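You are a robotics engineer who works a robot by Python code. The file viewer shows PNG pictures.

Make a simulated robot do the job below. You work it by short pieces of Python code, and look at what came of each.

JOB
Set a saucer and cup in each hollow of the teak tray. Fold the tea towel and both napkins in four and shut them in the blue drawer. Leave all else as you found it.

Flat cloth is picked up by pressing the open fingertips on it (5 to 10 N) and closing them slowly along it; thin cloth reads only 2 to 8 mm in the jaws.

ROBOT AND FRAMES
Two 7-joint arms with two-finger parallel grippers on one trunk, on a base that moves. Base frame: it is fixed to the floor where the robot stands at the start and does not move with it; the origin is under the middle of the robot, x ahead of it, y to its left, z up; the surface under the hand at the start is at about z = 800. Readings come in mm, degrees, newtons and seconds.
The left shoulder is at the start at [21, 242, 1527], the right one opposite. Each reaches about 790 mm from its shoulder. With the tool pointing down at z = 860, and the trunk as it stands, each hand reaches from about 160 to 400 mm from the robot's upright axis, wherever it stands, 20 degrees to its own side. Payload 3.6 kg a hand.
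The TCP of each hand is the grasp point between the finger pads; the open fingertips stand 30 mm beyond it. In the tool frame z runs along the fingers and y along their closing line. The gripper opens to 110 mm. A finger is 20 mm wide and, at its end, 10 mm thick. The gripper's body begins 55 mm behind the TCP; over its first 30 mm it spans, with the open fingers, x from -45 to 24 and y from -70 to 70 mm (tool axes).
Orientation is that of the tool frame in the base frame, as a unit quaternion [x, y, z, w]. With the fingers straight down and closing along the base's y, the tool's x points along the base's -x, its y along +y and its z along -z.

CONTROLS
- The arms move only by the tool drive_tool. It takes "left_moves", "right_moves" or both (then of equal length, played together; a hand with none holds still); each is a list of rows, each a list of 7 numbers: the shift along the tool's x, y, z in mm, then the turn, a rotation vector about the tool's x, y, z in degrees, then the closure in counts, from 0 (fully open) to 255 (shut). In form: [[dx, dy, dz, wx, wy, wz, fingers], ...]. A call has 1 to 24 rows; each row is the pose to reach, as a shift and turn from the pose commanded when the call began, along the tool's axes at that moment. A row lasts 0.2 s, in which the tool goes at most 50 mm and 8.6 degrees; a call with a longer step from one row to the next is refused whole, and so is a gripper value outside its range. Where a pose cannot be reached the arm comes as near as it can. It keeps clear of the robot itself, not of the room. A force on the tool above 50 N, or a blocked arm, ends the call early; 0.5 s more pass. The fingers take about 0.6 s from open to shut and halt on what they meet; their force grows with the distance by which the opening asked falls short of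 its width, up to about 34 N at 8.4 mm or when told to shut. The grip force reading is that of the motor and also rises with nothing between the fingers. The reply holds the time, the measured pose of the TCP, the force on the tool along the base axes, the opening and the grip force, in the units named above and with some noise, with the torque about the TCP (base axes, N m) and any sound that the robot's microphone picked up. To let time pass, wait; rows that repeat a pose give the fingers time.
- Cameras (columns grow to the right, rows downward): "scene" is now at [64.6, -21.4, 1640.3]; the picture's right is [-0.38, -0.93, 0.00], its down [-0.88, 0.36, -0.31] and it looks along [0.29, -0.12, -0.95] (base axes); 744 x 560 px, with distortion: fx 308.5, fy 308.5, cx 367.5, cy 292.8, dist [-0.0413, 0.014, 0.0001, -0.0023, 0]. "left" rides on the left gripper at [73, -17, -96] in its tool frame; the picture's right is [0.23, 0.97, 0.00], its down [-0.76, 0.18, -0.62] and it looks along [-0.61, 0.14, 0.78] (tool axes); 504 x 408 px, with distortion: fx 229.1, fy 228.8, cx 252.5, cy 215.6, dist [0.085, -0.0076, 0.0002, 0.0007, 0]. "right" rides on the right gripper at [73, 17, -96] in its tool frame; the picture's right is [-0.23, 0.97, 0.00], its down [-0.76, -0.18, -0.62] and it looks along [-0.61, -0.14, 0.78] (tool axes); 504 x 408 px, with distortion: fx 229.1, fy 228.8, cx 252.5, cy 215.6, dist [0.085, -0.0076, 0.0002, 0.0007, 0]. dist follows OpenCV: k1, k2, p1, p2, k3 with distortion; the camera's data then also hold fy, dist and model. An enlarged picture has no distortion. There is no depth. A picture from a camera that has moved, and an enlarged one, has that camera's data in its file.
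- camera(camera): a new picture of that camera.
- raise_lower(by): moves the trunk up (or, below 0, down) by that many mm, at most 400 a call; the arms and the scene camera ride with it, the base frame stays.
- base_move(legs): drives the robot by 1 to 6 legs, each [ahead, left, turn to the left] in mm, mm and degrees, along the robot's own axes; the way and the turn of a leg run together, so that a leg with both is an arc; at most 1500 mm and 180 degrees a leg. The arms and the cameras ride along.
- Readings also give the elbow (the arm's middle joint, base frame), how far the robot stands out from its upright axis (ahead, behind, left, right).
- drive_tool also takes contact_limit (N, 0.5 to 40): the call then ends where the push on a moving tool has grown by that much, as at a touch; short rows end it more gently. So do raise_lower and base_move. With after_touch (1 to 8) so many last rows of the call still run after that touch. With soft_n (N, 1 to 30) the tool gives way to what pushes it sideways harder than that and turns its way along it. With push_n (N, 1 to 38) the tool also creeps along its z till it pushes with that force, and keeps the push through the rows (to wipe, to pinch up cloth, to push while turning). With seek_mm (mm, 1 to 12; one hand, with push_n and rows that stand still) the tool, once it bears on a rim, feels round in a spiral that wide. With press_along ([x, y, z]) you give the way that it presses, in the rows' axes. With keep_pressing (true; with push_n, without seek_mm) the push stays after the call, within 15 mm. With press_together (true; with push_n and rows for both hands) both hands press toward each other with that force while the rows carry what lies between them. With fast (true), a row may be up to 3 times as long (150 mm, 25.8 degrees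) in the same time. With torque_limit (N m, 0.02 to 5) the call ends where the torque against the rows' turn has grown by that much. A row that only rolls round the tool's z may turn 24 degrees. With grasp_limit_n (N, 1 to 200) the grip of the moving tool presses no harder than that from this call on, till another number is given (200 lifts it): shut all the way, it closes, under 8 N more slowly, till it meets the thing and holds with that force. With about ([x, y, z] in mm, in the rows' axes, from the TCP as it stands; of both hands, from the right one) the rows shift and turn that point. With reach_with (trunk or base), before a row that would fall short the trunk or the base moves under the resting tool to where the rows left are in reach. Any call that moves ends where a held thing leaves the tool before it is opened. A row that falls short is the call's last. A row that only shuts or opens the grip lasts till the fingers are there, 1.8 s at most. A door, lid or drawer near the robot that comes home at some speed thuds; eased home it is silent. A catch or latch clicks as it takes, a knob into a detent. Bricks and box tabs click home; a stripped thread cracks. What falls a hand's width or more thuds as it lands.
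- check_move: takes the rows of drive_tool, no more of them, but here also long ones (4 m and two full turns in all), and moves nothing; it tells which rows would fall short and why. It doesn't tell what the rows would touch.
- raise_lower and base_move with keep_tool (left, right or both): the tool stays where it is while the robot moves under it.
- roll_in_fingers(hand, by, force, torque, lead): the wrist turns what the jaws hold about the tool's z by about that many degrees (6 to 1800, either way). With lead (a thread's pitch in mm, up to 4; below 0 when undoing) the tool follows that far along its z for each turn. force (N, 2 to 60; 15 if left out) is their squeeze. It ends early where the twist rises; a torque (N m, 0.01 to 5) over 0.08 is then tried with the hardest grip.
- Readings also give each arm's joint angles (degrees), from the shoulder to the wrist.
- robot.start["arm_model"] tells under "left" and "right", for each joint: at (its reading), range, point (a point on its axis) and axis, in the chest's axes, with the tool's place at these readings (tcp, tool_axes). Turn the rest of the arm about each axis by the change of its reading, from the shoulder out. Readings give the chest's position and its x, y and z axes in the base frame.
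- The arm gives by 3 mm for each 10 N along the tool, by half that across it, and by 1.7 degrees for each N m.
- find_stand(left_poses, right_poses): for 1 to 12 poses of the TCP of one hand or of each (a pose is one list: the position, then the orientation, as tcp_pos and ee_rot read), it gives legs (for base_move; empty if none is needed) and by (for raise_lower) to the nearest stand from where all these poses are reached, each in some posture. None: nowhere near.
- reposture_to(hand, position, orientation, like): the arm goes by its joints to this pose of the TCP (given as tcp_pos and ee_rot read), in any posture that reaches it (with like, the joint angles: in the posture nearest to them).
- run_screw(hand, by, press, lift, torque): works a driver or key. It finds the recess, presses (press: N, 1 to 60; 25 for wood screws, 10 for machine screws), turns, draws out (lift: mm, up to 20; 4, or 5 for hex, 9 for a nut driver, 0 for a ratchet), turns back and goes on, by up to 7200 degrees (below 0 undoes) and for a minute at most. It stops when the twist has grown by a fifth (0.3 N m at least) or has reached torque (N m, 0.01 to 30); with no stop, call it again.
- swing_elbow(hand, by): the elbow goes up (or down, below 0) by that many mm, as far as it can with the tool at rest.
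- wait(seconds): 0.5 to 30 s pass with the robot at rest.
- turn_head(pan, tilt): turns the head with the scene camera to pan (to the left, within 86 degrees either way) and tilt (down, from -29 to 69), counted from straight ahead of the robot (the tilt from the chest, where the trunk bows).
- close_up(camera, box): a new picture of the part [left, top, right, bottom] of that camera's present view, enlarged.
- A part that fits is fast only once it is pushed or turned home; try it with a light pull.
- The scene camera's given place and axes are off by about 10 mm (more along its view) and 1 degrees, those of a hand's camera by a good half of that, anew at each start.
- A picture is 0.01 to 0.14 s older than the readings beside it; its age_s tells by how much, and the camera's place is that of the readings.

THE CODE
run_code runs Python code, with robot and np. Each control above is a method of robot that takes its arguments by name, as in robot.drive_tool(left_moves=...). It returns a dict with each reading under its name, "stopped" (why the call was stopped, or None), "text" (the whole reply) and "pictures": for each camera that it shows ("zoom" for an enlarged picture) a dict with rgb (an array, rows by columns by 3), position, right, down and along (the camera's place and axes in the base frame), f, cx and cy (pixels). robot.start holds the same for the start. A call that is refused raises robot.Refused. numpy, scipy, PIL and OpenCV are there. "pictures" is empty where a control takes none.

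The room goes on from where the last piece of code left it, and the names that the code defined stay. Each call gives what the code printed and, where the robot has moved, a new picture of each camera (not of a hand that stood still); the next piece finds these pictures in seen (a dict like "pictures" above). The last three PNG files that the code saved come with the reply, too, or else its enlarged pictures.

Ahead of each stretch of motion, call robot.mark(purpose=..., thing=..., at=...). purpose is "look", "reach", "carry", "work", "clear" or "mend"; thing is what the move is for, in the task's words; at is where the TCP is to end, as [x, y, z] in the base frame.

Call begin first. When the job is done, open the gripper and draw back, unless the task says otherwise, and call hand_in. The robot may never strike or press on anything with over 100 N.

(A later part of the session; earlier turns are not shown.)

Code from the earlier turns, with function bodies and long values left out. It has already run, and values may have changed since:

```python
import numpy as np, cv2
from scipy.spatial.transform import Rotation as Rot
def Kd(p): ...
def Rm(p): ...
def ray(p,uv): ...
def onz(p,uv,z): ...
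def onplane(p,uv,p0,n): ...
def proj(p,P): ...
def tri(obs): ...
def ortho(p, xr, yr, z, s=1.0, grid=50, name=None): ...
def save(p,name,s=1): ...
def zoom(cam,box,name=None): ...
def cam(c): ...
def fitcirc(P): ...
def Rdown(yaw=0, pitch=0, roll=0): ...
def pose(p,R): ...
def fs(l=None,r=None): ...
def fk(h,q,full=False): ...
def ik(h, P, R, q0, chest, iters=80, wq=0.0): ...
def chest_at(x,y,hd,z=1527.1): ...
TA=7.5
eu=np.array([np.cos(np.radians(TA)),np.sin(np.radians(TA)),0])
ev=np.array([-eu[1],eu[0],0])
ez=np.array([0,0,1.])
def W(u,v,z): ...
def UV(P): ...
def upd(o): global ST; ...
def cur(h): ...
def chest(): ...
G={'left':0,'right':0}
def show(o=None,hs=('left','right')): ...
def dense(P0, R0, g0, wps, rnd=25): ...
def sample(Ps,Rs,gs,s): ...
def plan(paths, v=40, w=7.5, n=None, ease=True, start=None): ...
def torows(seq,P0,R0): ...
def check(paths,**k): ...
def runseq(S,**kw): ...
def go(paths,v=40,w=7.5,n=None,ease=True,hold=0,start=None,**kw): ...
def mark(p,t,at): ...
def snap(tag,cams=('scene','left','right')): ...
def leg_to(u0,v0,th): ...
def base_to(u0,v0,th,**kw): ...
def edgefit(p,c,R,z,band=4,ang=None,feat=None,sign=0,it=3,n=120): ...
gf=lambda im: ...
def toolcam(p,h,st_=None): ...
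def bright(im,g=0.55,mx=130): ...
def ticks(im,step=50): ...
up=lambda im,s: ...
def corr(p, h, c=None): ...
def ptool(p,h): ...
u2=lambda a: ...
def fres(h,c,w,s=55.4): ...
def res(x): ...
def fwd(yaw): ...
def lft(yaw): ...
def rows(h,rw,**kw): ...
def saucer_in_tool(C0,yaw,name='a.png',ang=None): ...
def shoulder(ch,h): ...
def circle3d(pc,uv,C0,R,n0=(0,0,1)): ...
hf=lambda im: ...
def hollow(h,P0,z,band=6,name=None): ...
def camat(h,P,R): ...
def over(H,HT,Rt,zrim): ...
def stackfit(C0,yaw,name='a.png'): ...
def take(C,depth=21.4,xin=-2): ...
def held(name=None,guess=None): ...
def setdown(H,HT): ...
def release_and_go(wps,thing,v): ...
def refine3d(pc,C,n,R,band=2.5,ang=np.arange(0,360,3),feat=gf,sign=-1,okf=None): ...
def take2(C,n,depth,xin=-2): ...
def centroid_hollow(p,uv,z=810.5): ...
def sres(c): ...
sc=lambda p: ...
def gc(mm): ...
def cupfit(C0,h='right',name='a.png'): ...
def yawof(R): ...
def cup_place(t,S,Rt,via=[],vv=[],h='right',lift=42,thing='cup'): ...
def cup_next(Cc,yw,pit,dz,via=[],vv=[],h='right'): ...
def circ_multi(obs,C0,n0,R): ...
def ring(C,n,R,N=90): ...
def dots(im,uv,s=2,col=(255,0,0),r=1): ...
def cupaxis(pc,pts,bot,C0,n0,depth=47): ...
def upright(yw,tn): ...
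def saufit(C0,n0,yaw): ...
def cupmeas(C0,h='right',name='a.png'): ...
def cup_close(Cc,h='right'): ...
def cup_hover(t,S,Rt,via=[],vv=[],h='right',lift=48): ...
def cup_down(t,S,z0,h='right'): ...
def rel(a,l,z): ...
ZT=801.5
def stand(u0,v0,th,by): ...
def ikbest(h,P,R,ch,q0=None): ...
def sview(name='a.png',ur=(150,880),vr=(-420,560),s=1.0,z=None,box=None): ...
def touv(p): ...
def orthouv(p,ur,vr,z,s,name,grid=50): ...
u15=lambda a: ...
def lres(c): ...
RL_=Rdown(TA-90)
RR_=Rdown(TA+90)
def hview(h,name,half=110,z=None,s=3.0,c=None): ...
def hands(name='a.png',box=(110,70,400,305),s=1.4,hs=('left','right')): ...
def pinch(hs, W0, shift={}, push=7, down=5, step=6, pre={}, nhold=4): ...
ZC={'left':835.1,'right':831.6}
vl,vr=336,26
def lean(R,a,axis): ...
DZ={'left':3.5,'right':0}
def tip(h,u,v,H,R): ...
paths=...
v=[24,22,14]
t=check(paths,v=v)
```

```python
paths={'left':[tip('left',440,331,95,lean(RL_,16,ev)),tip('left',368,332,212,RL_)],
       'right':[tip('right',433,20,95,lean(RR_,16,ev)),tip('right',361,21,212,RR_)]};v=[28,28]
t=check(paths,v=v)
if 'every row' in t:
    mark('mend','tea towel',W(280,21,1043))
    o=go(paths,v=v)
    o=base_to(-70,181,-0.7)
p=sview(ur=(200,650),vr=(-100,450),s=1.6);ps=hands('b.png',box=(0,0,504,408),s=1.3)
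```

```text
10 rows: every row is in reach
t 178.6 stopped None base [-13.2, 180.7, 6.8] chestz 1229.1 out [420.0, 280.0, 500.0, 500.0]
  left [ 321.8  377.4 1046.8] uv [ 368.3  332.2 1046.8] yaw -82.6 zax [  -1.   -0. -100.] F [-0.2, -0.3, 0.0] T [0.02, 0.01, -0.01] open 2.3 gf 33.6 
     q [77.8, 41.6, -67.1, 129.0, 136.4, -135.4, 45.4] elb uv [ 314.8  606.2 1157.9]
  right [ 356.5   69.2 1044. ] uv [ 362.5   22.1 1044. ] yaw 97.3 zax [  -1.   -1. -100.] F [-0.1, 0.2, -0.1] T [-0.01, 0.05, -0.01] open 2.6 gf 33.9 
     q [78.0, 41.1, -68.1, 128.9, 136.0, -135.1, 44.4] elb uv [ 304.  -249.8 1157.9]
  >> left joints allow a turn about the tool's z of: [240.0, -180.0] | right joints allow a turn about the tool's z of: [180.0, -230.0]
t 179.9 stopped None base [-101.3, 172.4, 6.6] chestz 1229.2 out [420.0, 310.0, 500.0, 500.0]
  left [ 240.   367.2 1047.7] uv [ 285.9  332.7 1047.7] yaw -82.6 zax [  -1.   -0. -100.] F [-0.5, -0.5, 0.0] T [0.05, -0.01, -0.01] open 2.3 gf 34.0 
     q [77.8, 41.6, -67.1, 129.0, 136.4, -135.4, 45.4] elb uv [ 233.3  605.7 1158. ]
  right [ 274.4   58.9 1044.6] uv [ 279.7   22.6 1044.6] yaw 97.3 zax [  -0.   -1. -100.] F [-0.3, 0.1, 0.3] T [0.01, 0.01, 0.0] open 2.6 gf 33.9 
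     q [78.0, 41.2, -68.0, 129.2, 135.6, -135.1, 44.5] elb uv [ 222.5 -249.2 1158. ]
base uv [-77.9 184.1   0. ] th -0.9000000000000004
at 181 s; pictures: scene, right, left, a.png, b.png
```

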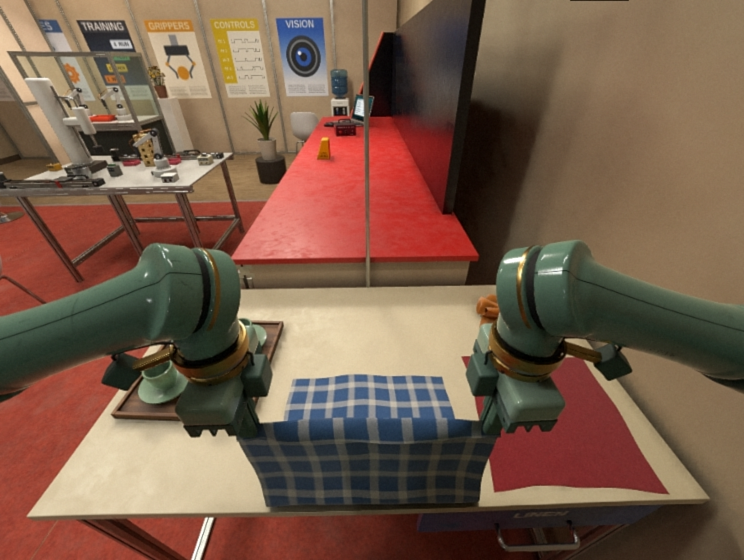

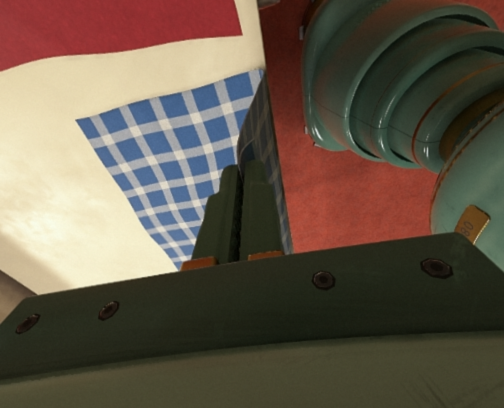

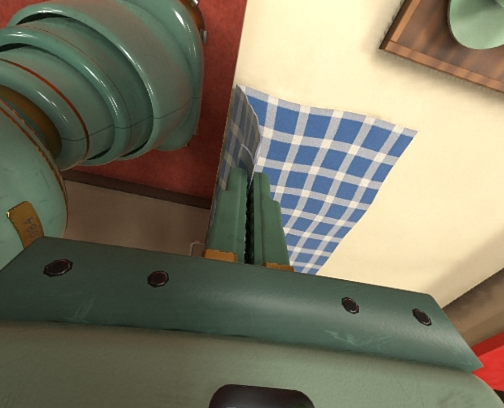

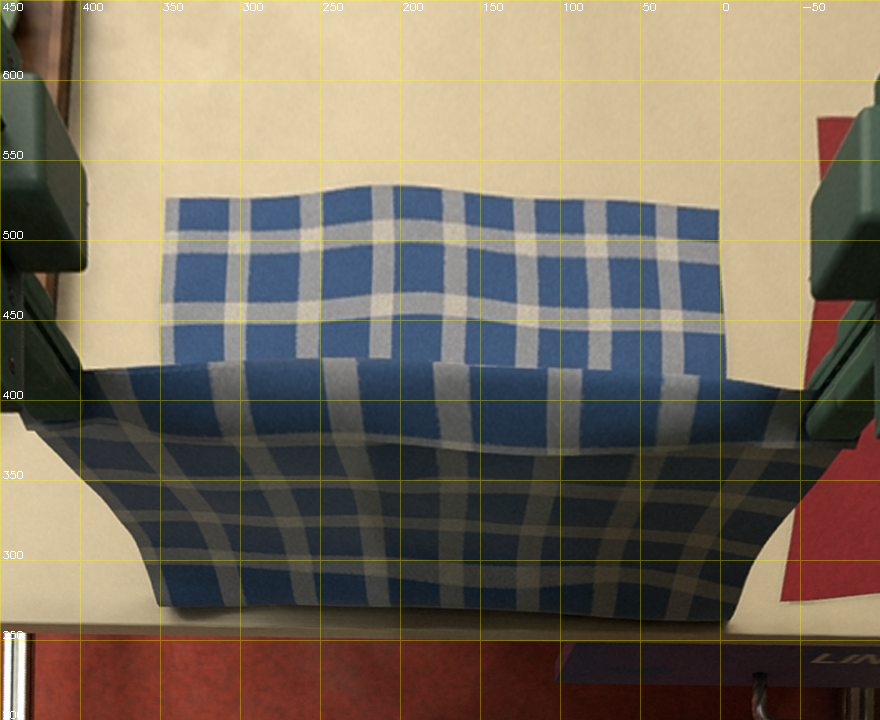

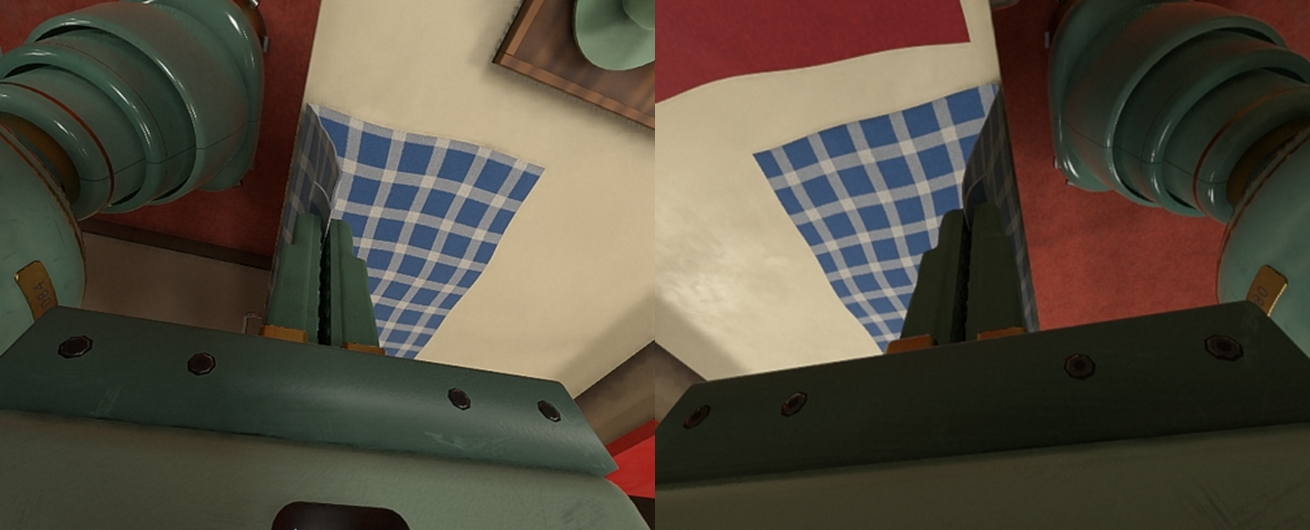

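```python
paths={'left':[tip('left',370,331,122,lean(RL_,4,ev)),tip('left',457,330,22,lean(RL_,10,ev))],
       'right':[tip('right',363,20,122,lean(RR_,4,ev)),tip('right',450,19,22,lean(RR_,10,ev))]};v=[24,20]
t=check(paths,v=v)
if 'every row' in t:
    mark('work','tea towel',paths['right'][-1][0])
    o=go(paths,v=v)
p=sview(ur=(200,650),vr=(-100,450),s=1.6);ps=hands('b.png',box=(60,40,444,340),s=1.3)
```

```text
13 rows: every row is in reach
t 184.3 stopped None base [-100.9, 172.4, 6.6] chestz 1228.8 out [620.0, 310.0, 370.0, 370.0]
  left [416.3 387.9 856. ] uv [463.4 330.2 856. ] yaw -82.7 zax [-17.  -2. -99.] F [-0.3, -0.5, 0.4] T [0.04, -0.08, -0.01] open 2.3 gf 33.6 
     q [58.1, 13.9, -50.4, 61.3, 94.4, -126.3, -11.2] elb uv [ 243.8  472.3 1050. ]
  right [449.7  78.3 852.9] uv [456.1  18.9 852.9] yaw 97.5 zax [-17.  -2. -99.] F [-0.3, 0.1, 0.6] T [0.01, -0.07, -0.01] open 2.6 gf 34.2 
     q [57.7, 14.2, -50.8, 61.9, 94.2, -125.5, -12.9] elb uv [ 233.5 -118.6 1047.8]
  >> left joints allow a turn about the tool's z of: [160.0, -180.0] | right joints allow a turn about the tool's z of: [180.0, -160.0]
at 185 s; pictures: scene, right, left, a.png, b.png
```

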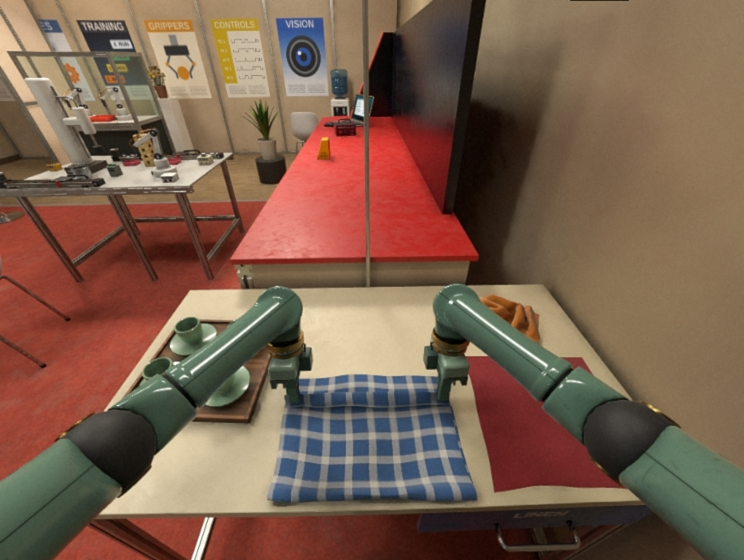

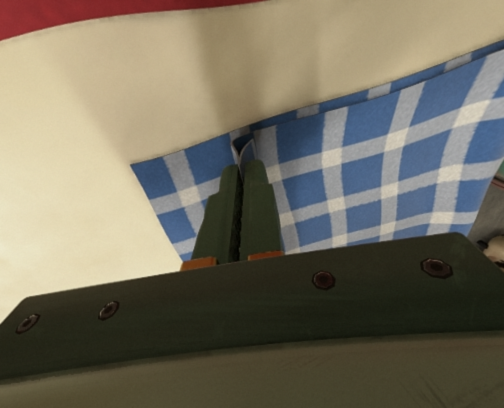

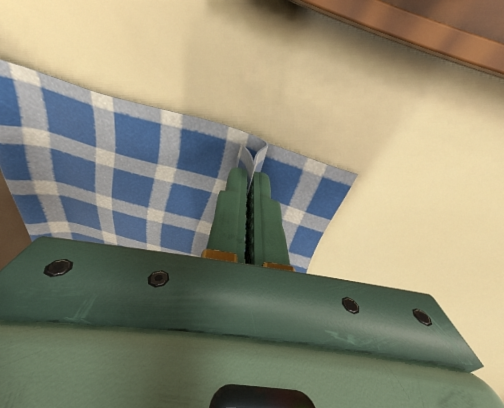

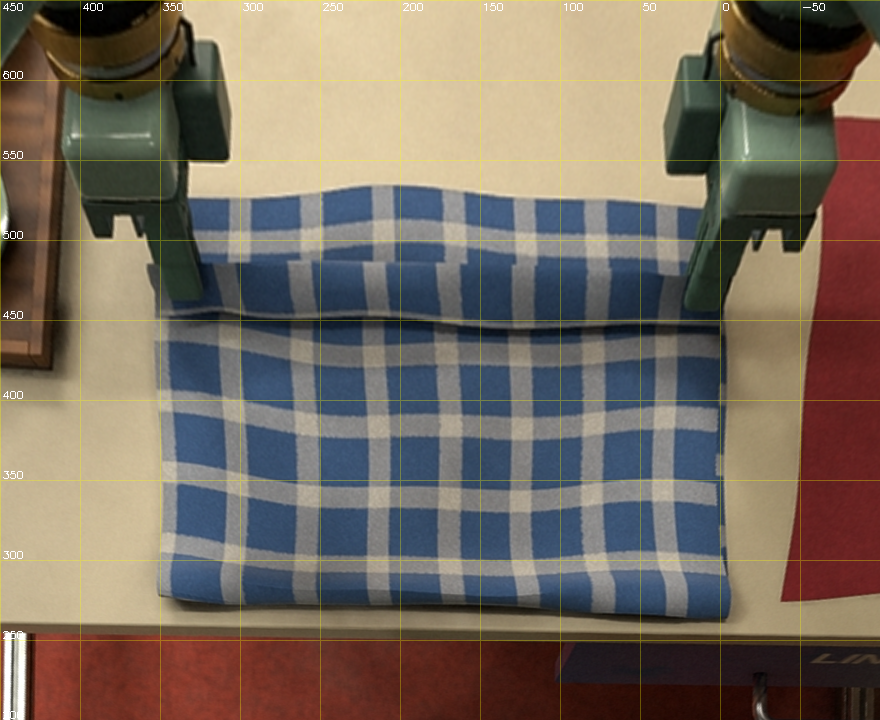

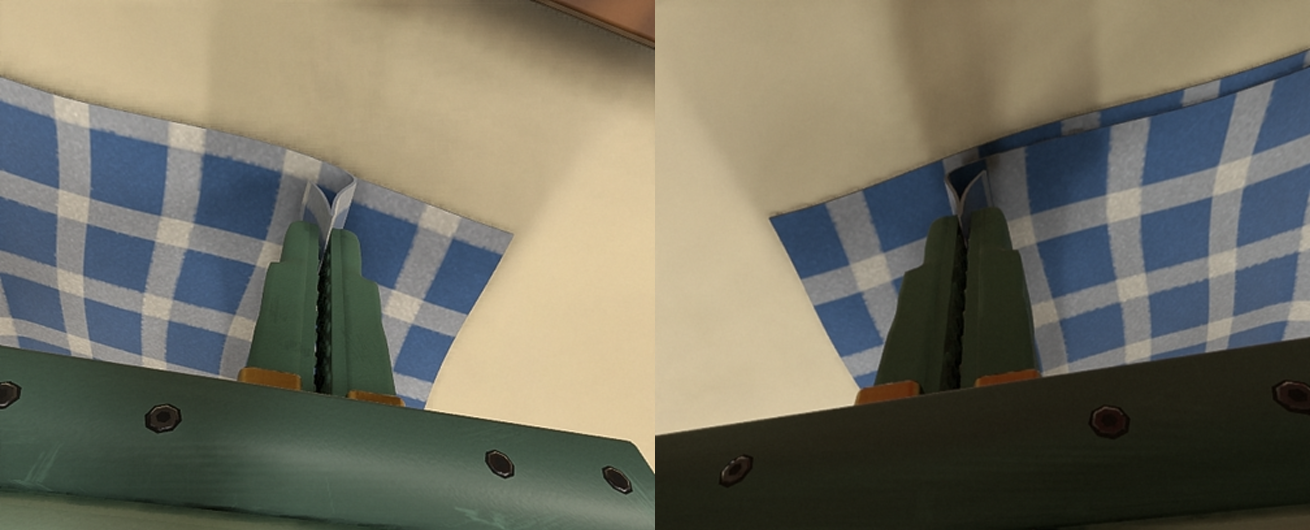

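```python
def letgo(hs,d,up_=45,W1=56):
    S={}
    for h in hs:
        P,R=cur(h)
        S[h]=[(P+d*a+ez*b,R,g) for a,b,g in [(7,-2,gc(14)),(16,-4,gc(30)),(26,-4,gc(46)),(36,0,gc(W1)),(46,14,gc(W1)),(50,32,gc(W1)),(52,up_,gc(W1))]]
    o=runseq(S);show(o,hs);return o
mark('clear','tea towel',cur('right')[0]+eu*52+ez*45)
o=letgo(('left','right'),eu)
p=sview(ur=(200,650),vr=(-100,450),s=1.6);ps=hands('b.png',box=(0,0,504,408),s=1.3)
```

```text
t 187.3 stopped None base [-100.9, 172.4, 6.6] chestz 1228.7 out [680.0, 310.0, 330.0, 330.0]
  left [466.6 394.5 900.5] uv [514.1 330.2 900.5] yaw -82.6 zax [-17.  -2. -98.] F [-0.1, -0.3, 0.0] T [0.05, -0.01, -0.01] open 55.6 gf 0.1 
     q [69.0, 6.5, -47.7, 41.8, 92.3, -125.8, -20.5] elb uv [ 276.   432.8 1100. ]
  right [501.8  85.9 897.8] uv [508.7  19.7 897.8] yaw 97.6 zax [-18.  -2. -98.] F [-0.3, 0.1, -0.3] T [-0.03, -0.02, -0.01] open 55.9 gf 0.0 
     q [69.0, 6.0, -48.1, 41.2, 92.1, -125.2, -22.5] elb uv [ 268.4  -75.6 1100.2]
  >> left joints allow a turn about the tool's z of: [150.0, -190.0] | right joints allow a turn about the tool's z of: [190.0, -150.0]
at 187 s; pictures: scene, right, left, a.png, b.png
```

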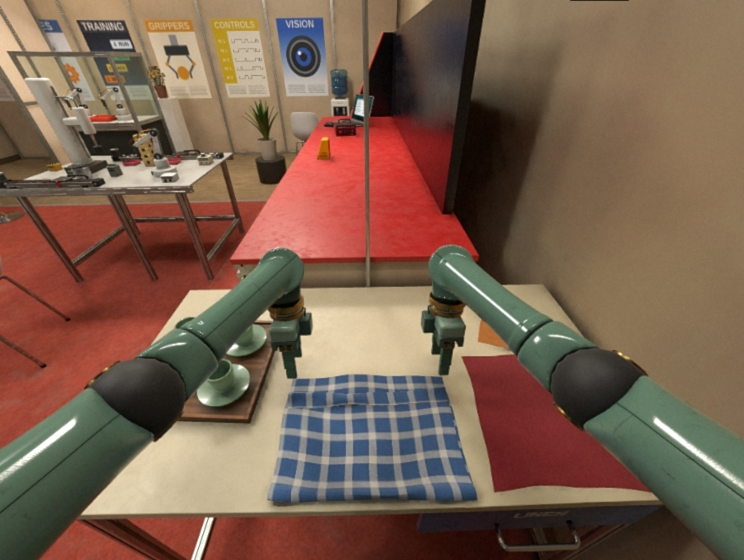

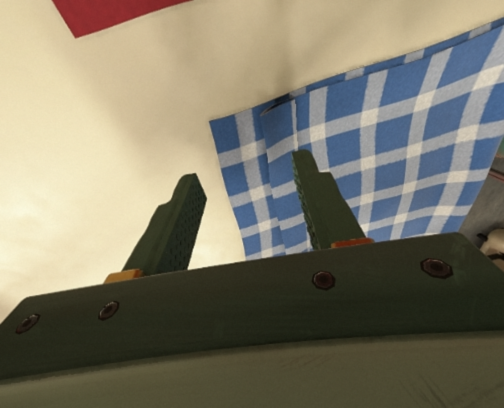

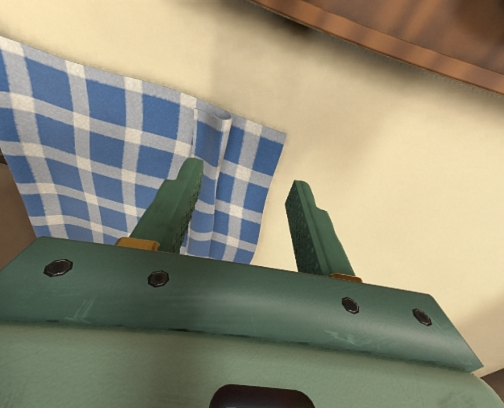

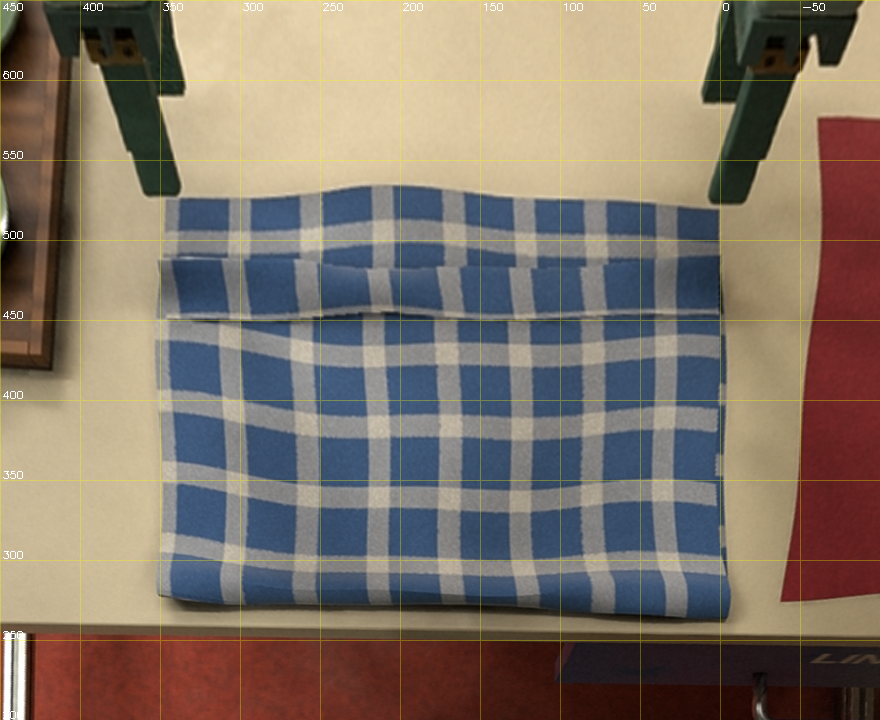

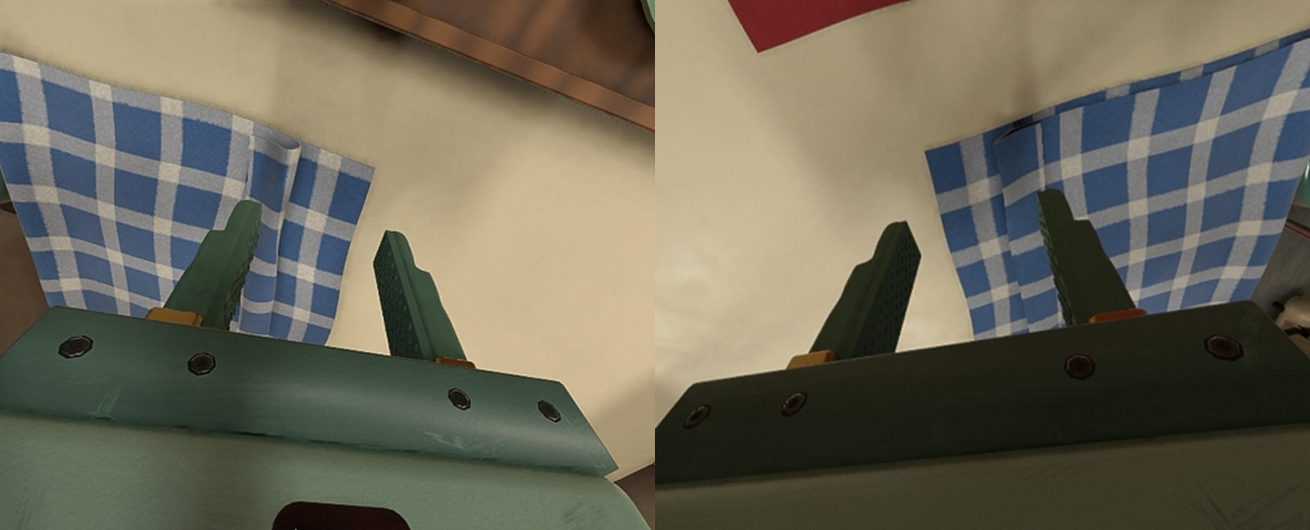

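```python
pl=corr(zoom('left',[170,85,300,190]),'left');pr=corr(zoom('right',[200,70,330,175]),'right')
save(np.hstack([ticks(up(pl['rgb'],1.5),100),ticks(up(pr['rgb'],1.5),100)]),'a.png')
pq=sc(zoom('scene',[270,365,350,425],'b.png'))
```

```text
at 187 s; pictures: a.png, b.png
```

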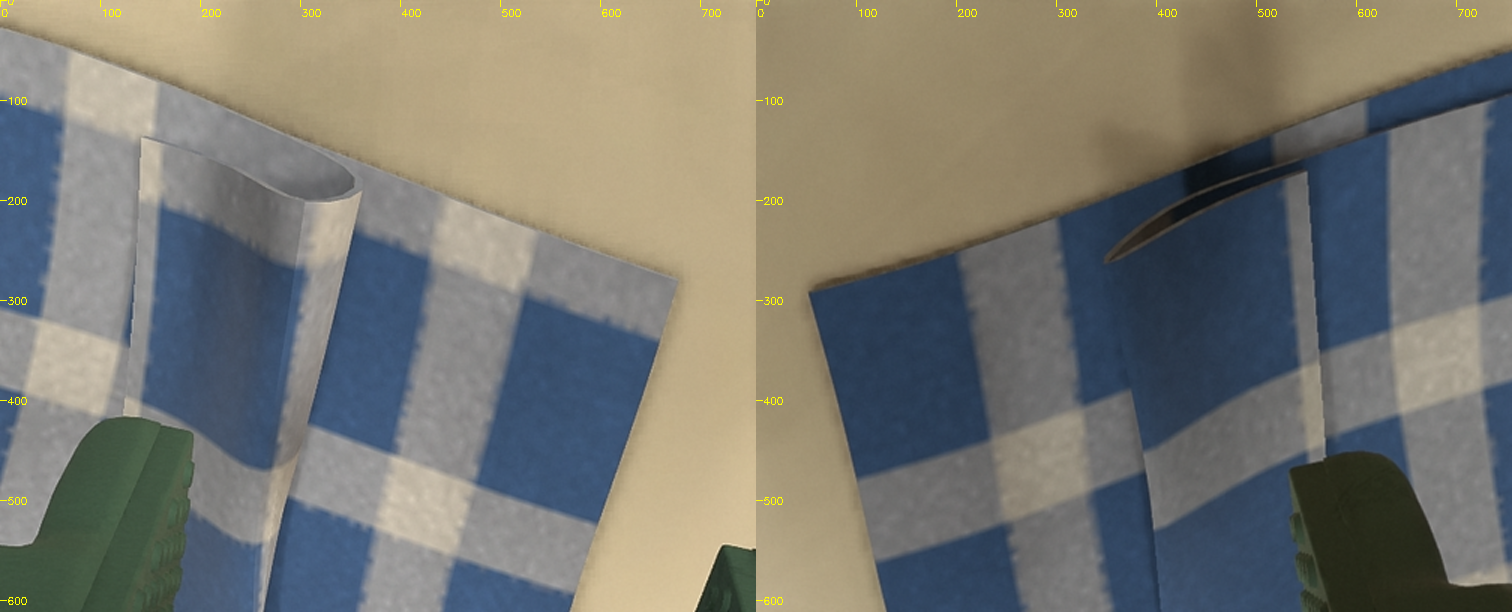

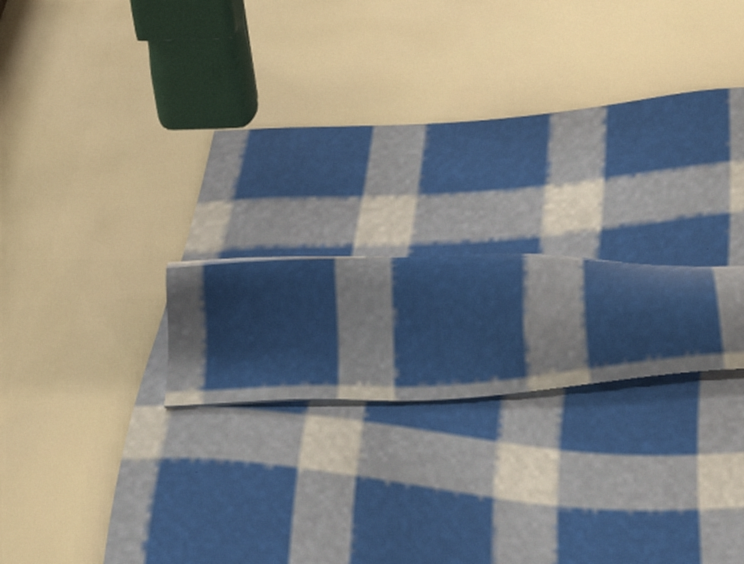

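```python
for nm,a,b in [('flap corner',(143,137),(166,406)),('loop',(345,199),(167,266)),('bottom corner',(678,280),(214,130))]:
    X,e=tri([(pl,u15(a)),(pq,b)]);print(nm,UV(X),np.round(e,1))
for nm,a in [('flap',(143,137)),('dip',(215,160)),('top',(315,202)),('apex',(358,185))]: print(nm,UV(onplane(pl,u15(a),W(0,347.5,0),ev)))
for nm,a in [('flap',(551,171)),('top',(380,245)),('apex',(348,262)),('under',(400,212)),('bottom',(53,291))]: print(nm,UV(onplane(pr,u15(a),W(0,2.5,0),ev)))
```

```text
flap corner [447.9 344.4 804.7] [0.2 0.2]
loop [479.4 347.3 813.4] [0.7 0.7]
bottom corner [526.3 345.8 801.7] [0.6 0.6]
flap [451.4 347.5 814.4]
dip [461.8 347.5 815.4]
top [477.4 347.5 820.8]
apex [480.1 347.5 808.2]
flap [449.9   2.5 805.2]
top [475.8   2.5 815.4]
apex [480.7   2.5 818.5]
under [470.4   2.5 803.6]
bottom [518.4   2.5 792.2]
at 187 s; pictures: none, as the robot has not moved
```

```python
def edge(h,u,v,H,R,g=None): return (W(u,v,ZT+DZ[h]+H)-R[:,2]*30-R[:,0]*10,R,g)
Rs=Rdown(TA,14)
def stroke(h,v): return [edge(h,425,v,40,Rs,0),edge(h,432,v,6,Rs,0),edge(h,522,v,5.5,Rs,0),edge(h,535,v,40,Rs,0)]
paths={'left':stroke('left',270),'right':stroke('right',80)};v=[40,14,11,20]
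t=check(paths,v=v,w=8.2)
if 'every row' in t:
    mark('mend','tea towel',paths['right'][-1][0])
    o=go({h:w[:2] for h,w in paths.items()},v=v[:2],w=8.2)
    o=go({h:w[2:] for h,w in paths.items()},v=v[2:],ease=False)
p=sview(ur=(200,650),vr=(-100,450),s=1.6);ps=hands('b.png',box=(0,0,504,408),s=1.3)
```

```text
25 rows: every row is in reach
t 190.8 stopped None base [-100.9, 172.4, 6.6] chestz 1229.6 out [540.0, 310.0, 380.0, 380.0]
  left [396.1 324.3 842.9] uv [435.  269.8 842.9] yaw 7.6 zax [ 24.   3. -97.] F [-0.1, -0.1, 0.2] T [0.02, -0.02, 0.0] open 109.7 gf 0.1 
     q [44.4, 15.5, -52.3, 88.1, 64.5, -112.0, 86.4] elb uv [193.4 480.9 997.1]
  right [420.  136.2 838.4] uv [434.2  80.2 838.4] yaw 7.4 zax [ 24.   3. -97.] F [-0.3, 0.0, 0.0] T [0.03, -0.05, 0.01] open 109.7 gf 0.1 
     q [44.7, 15.8, -53.1, 87.3, 63.8, -109.5, 83.7] elb uv [ 185.1 -126.1  998. ]
  >> left joints allow a turn about the tool's z of: [270.0, -110.0] | right joints allow a turn about the tool's z of: [110.0, -260.0]
t 193.5 stopped None base [-100.9, 172.4, 6.6] chestz 1229.6 out [640.0, 310.0, 330.0, 330.0]
  left [497.3 338.  876.9] uv [537.2 270.2 876.9] yaw 7.7 zax [ 24.   3. -97.] F [-0.2, -0.2, 0.0] T [0.04, -0.04, 0.01] open 109.7 gf 0.1 
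     q [59.1, 6.2, -48.9, 59.7, 63.7, -102.4, 69.3] elb uv [ 250.4  431.  1053.9]
  right [522.3 149.9 872.7] uv [537.4  80.4 872.7] yaw 7.4 zax [ 24.   3. -97.] F [0.2, 0.1, -0.1] T [0.01, 0.02, -0.01] open 109.7 gf 0.0 
     q [59.9, 5.2, -49.9, 57.3, 63.1, -100.3, 66.7] elb uv [ 244.6  -70.5 1056.9]
  >> left joints allow a turn about the tool's z of: [240.0, -130.0] | right joints allow a turn about the tool's z of: [130.0, -240.0]
at 194 s; pictures: scene, right, left, a.png, b.png
```

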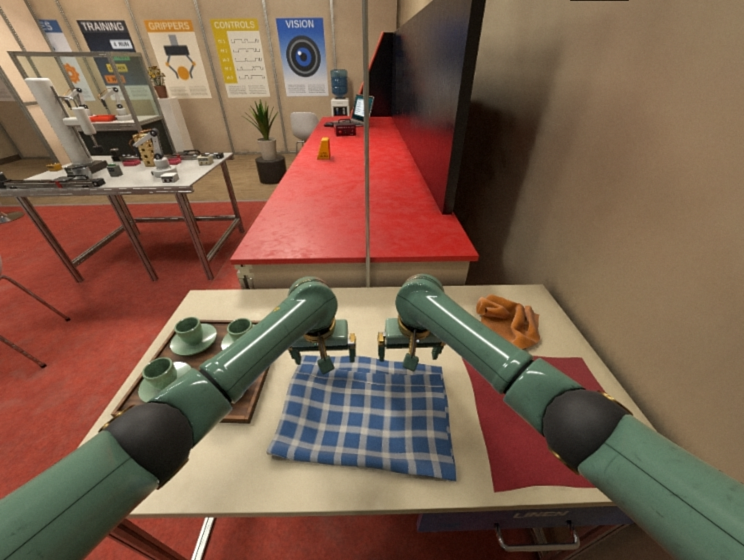

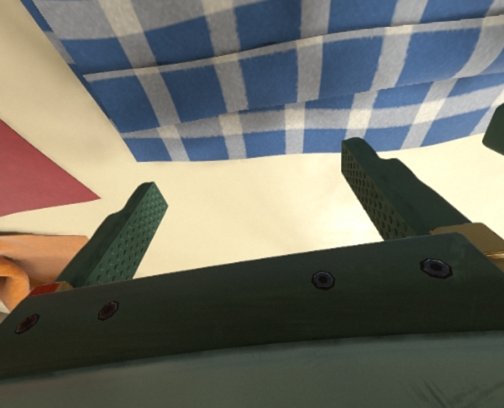

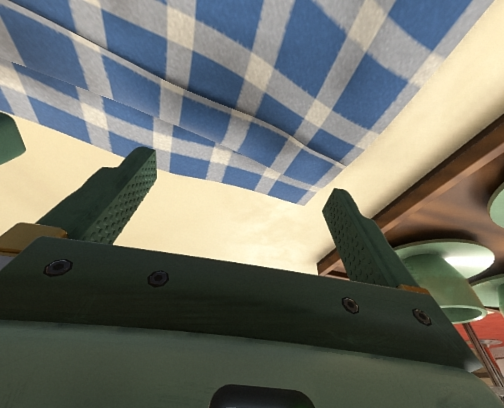

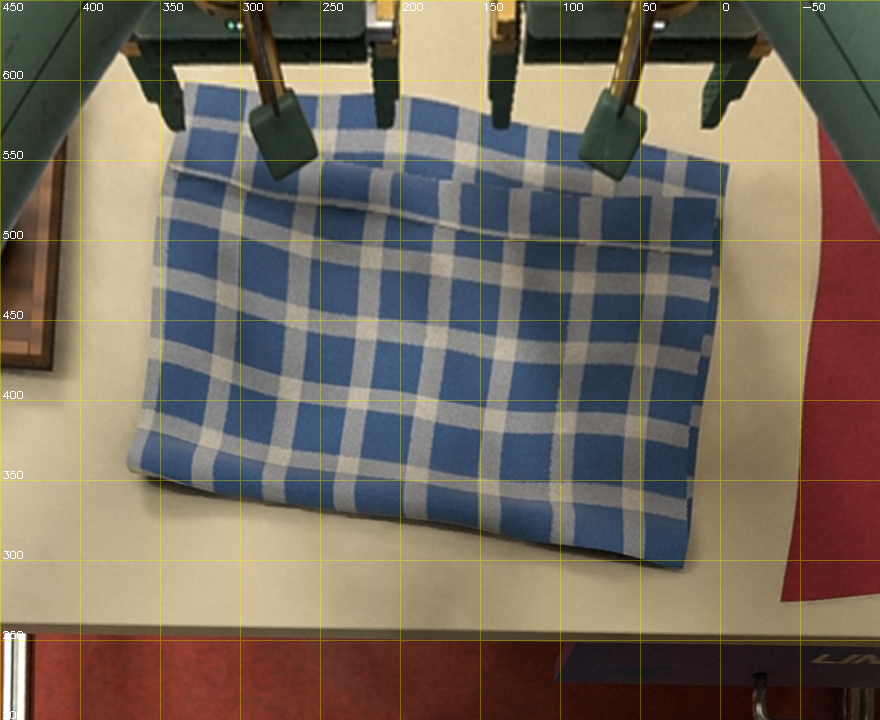

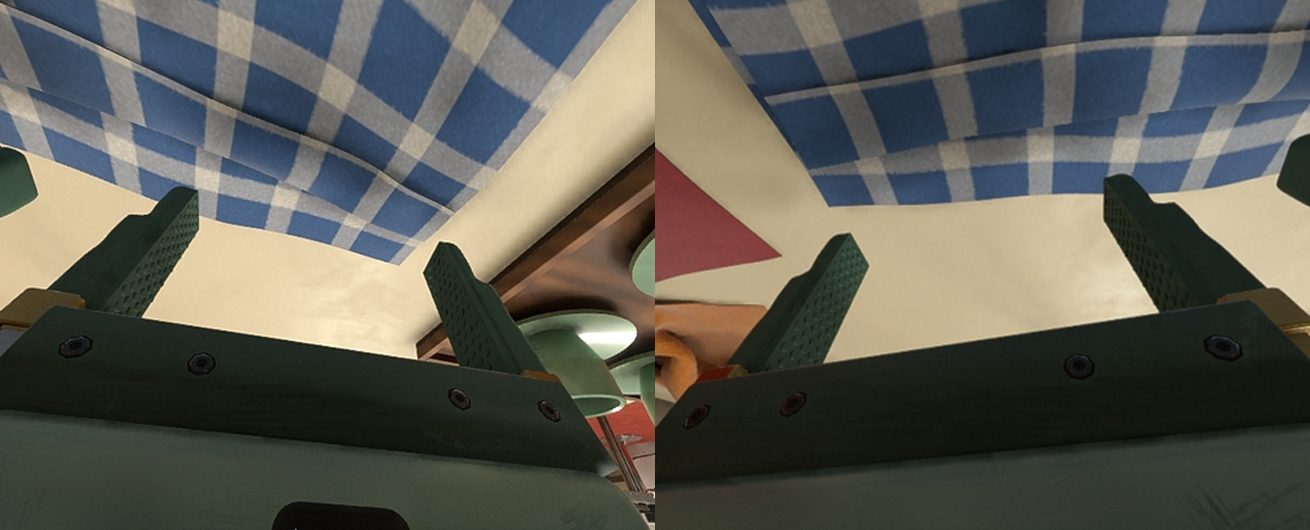

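```python
RL1=Rdown(TA-100);RR1=Rdown(TA+80);gw=gc(44)
paths={'left':[(W(395,338,885),RL1,gw),(W(383,340,856),RL1,gw)],'right':[(W(345,42,882),RR1,gw),(W(330,40,852),RR1,gw)]};v=[40,18]
t=check(paths,v=v,w=8.2)
if 'every row' in t:
    mark('mend','tea towel',W(330,40,835))
    o=go(paths,v=v,w=8.2)
ps=hands(box=(80,50,420,325))
```

```text
16 rows: every row is in reach
t 197.4 stopped None base [-100.9, 172.4, 6.6] chestz 1229.6 out [510.0, 310.0, 450.0, 450.0]
  left [335.2 388.  855.2] uv [383.  340.9 855.2] yaw -92.8 zax [   0.   -0. -100.] F [-0.2, -0.4, 0.3] T [0.05, -0.03, 0.0] open 43.4 gf 0.0 
     q [47.1, 30.0, -55.7, 97.4, 90.8, -121.1, -6.5] elb uv [ 188.3  555.3 1024. ]
  right [322.3  81.8 852.6] uv [330.2  39.  852.6] yaw 87.7 zax [  -0.    0. -100.] F [0.1, 0.0, 0.1] T [0.01, 0.01, 0.0] open 43.9 gf 0.2 
     q [43.8, 29.7, -58.7, 106.5, 91.0, -124.6, 22.4] elb uv [ 164.8 -196.4 1011.9]
  >> left joints allow a turn about the tool's z of: [160.0, -170.0] | right joints allow a turn about the tool's z of: [150.0, -190.0]
at 197 s; pictures: scene, right, left, a.png
```

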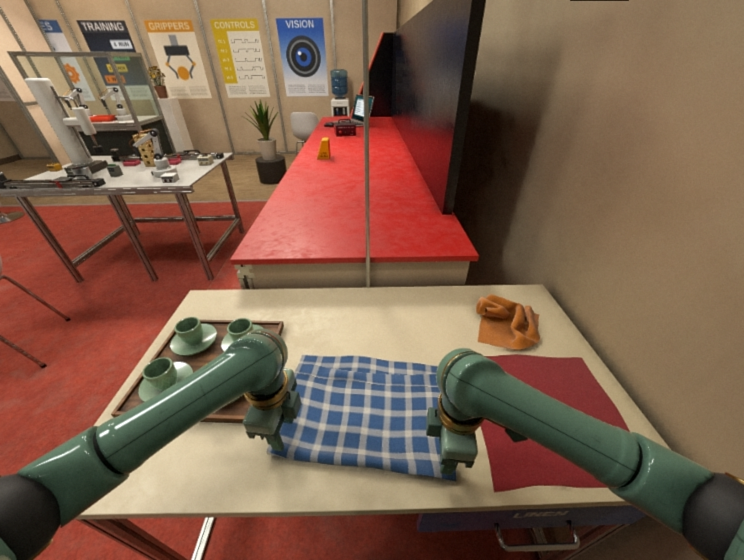

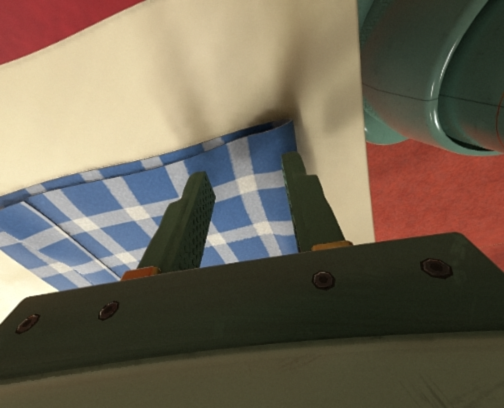

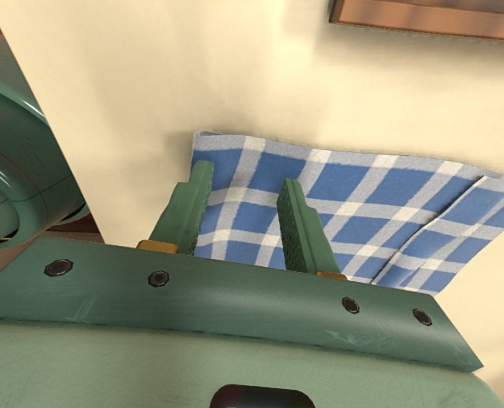

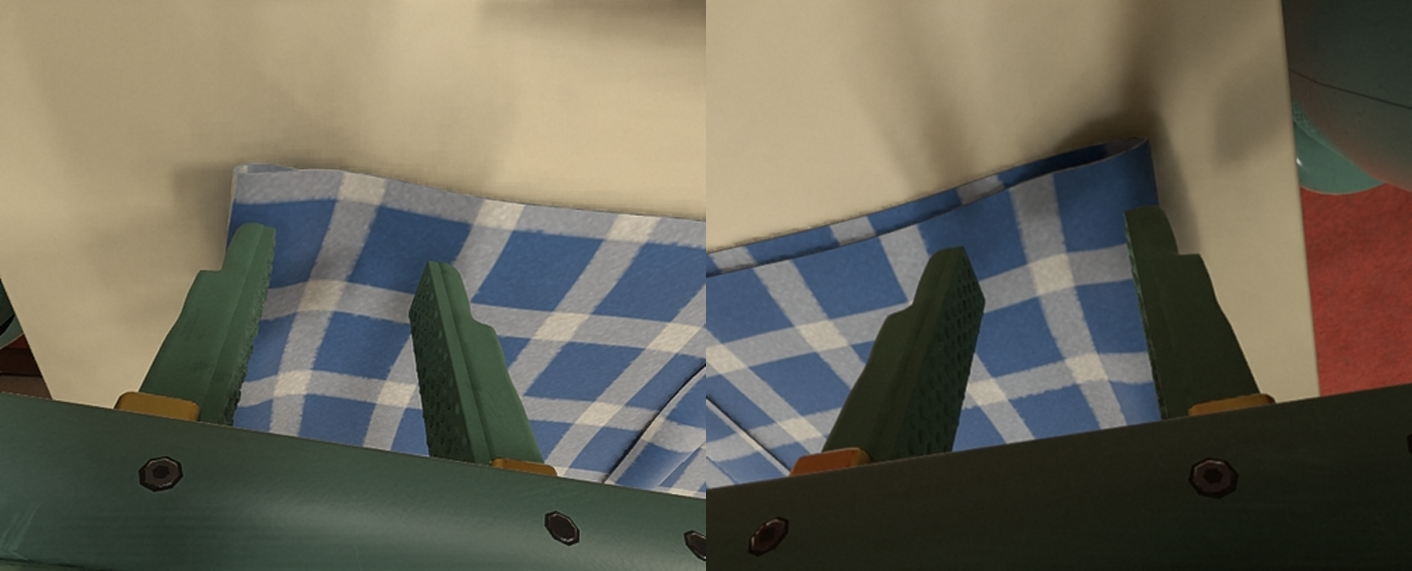

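```python
cl=onz(ps[0],np.array([235,168])/1.4,811);cr=onz(ps[1],np.array([442,141])/1.4,808);print(UV(cl),UV(cr))
def pinch(hs,W0,shift={},push=7,down=5,step=6,pre={},nhold=4):
    kw={};ops=list(np.arange(W0-step,10,-step))+[0]
    for h in hs:
        P,R=cur(h);dn=down[h] if isinstance(down,dict) else down
        d0=np.array(pre.get(h,np.zeros(3)),float)-ez*dn;s_=np.array(shift.get(h,np.zeros(3)),float)
        rw=[list(R.T@(d0*min(1,0.6+0.4*i)))+[0,0,0,G[h]] for i in range(nhold)]
        for op in ops: rw.append(list(R.T@(d0+s_*min(1,(W0-max(op,3))/(W0-3))))+[0,0,0,gc(op) if op else 255])
        rw.append(rw[-1]);kw[h+'_moves']=[[float(x) for x in r_[:6]]+[int(r_[6])] for r_ in rw]
    o=upd(robot.drive_tool(push_n=push,grasp_limit_n=200,**kw))
    for h in hs: G[h]=255
    show(o,hs);return o
n_=fwd(TA-10);a_=lft(TA-10)
pre={'left':(cl+n_*37-a_*22-cur('left')[0])*[1,1,0],'right':(cr+n_*37+a_*22-cur('right')[0])*[1,1,0]};print(pre)
o=pinch(('left','right'),44,pre=pre,down=15,nhold=6)
ps=hands()
```

```text
[349.9 364.8 811. ] [294.1  23.6 808. ]
{'left': array([ 0.1, -4.3, -0. ]), 'right': array([ 4.1,  0.3, -0. ])}
t 205.2 stopped None base [-100.9, 172.4, 6.6] chestz 1229.8 out [510.0, 310.0, 440.0, 440.0]
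  left [335.4 383.2 835.2] uv [382.5 336.1 835.2] yaw -92.9 zax [   0.    0. -100.] F [-1.2, -0.3, 8.2] T [0.08, -0.01, 0.0] open 0.0 gf 26.5 
     q [45.6, 28.4, -56.1, 94.5, 86.6, -117.6, -9.8] elb uv [ 184.2  547.6 1016.1]
  right [325.6  82.6 832.6] uv [333.6  39.4 832.6] yaw 87.9 zax [   0.   -0. -100.] F [-0.9, 1.0, 5.8] T [0.06, 0.0, 0.0] open 2.6 gf 34.0 
     q [42.1, 28.6, -58.6, 103.1, 86.3, -120.9, 18.0] elb uv [ 159.4 -190.4 1004. ]
  >> left joints allow a turn about the tool's z of: [160.0, -180.0] | right joints allow a turn about the tool's z of: [150.0, -190.0]
at 205 s; pictures: scene, right, left, a.png
```

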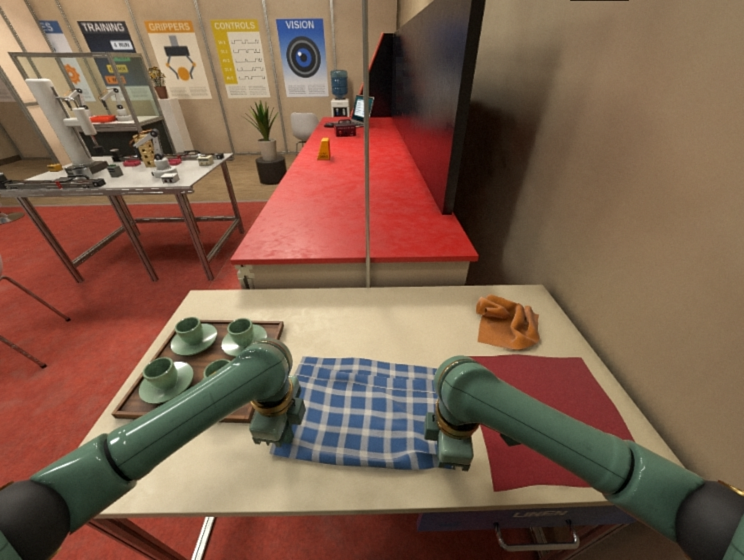

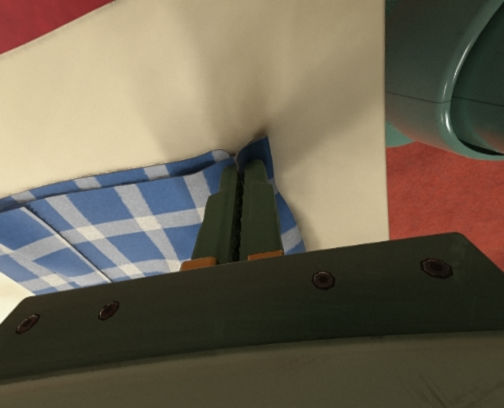

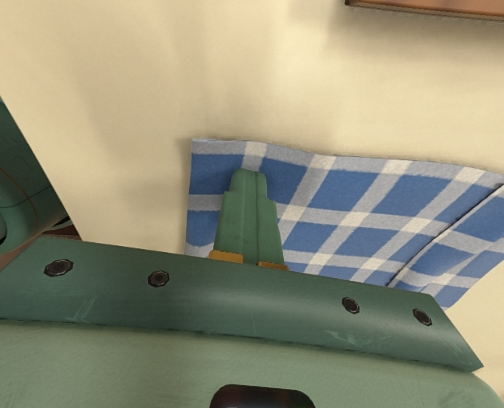

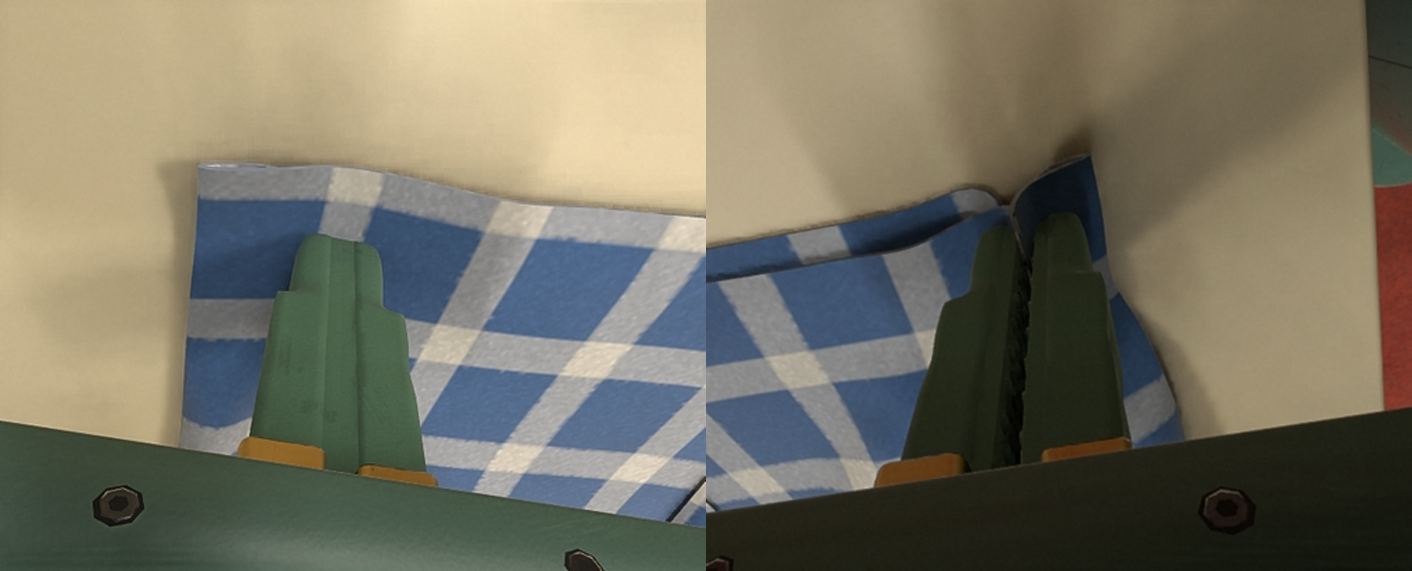

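```python
P,R=cur('left');mark('mend','tea towel',P+n_*3)
cl=onz(ps[0],np.array([198,166])/1.4,806);print(UV(cl))
d=(cl+n_*40-a_*22-P)*[1,1,0];print(d)
o=rows('left',[list(R.T@(ez*8))+[0,0,0,255],list(R.T@(ez*10+d))+[0,0,0,gc(56)]])
o=pinch(('left',),56,down=5,push=9,step=5)
ps=hands()
```

```text
[351.1 361.5 806. ]
[ 4.5 -2.7 -0. ]
t 206.7 stopped None base [-100.9, 172.4, 6.6] chestz 1229.7 out [520.0, 310.0, 440.0, 440.0]
  left [340.2 381.9 842.1] uv [387.1 334.2 842.1] yaw -92.9 zax [   0.    0. -100.] F [-0.3, -0.2, 0.2] T [0.03, -0.05, 0.0] open 56.2 gf 0.1 
     q [46.8, 28.1, -56.2, 94.3, 87.9, -118.7, -9.0] elb uv [ 188.7  545.  1020.1]
  >> left joints allow a turn about the tool's z of: [160.0, -180.0]
t 212.1 stopped None base [-100.9, 172.4, 6.6] chestz 1229.8 out [520.0, 310.0, 440.0, 440.0]
  left [341.6 380.5 837. ] uv [388.3 332.7 837. ] yaw -93.1 zax [   0.   -0. -100.] F [-0.1, -1.8, 9.8] T [0.1, -0.12, -0.03] open 6.8 gf 18.7 
     q [46.5, 27.6, -56.3, 93.1, 86.8, -117.4, -10.4] elb uv [ 188.3  543.1 1018.2]
  >> left joints allow a turn about the tool's z of: [160.0, -180.0]
at 212 s; pictures: scene, left, a.png
```

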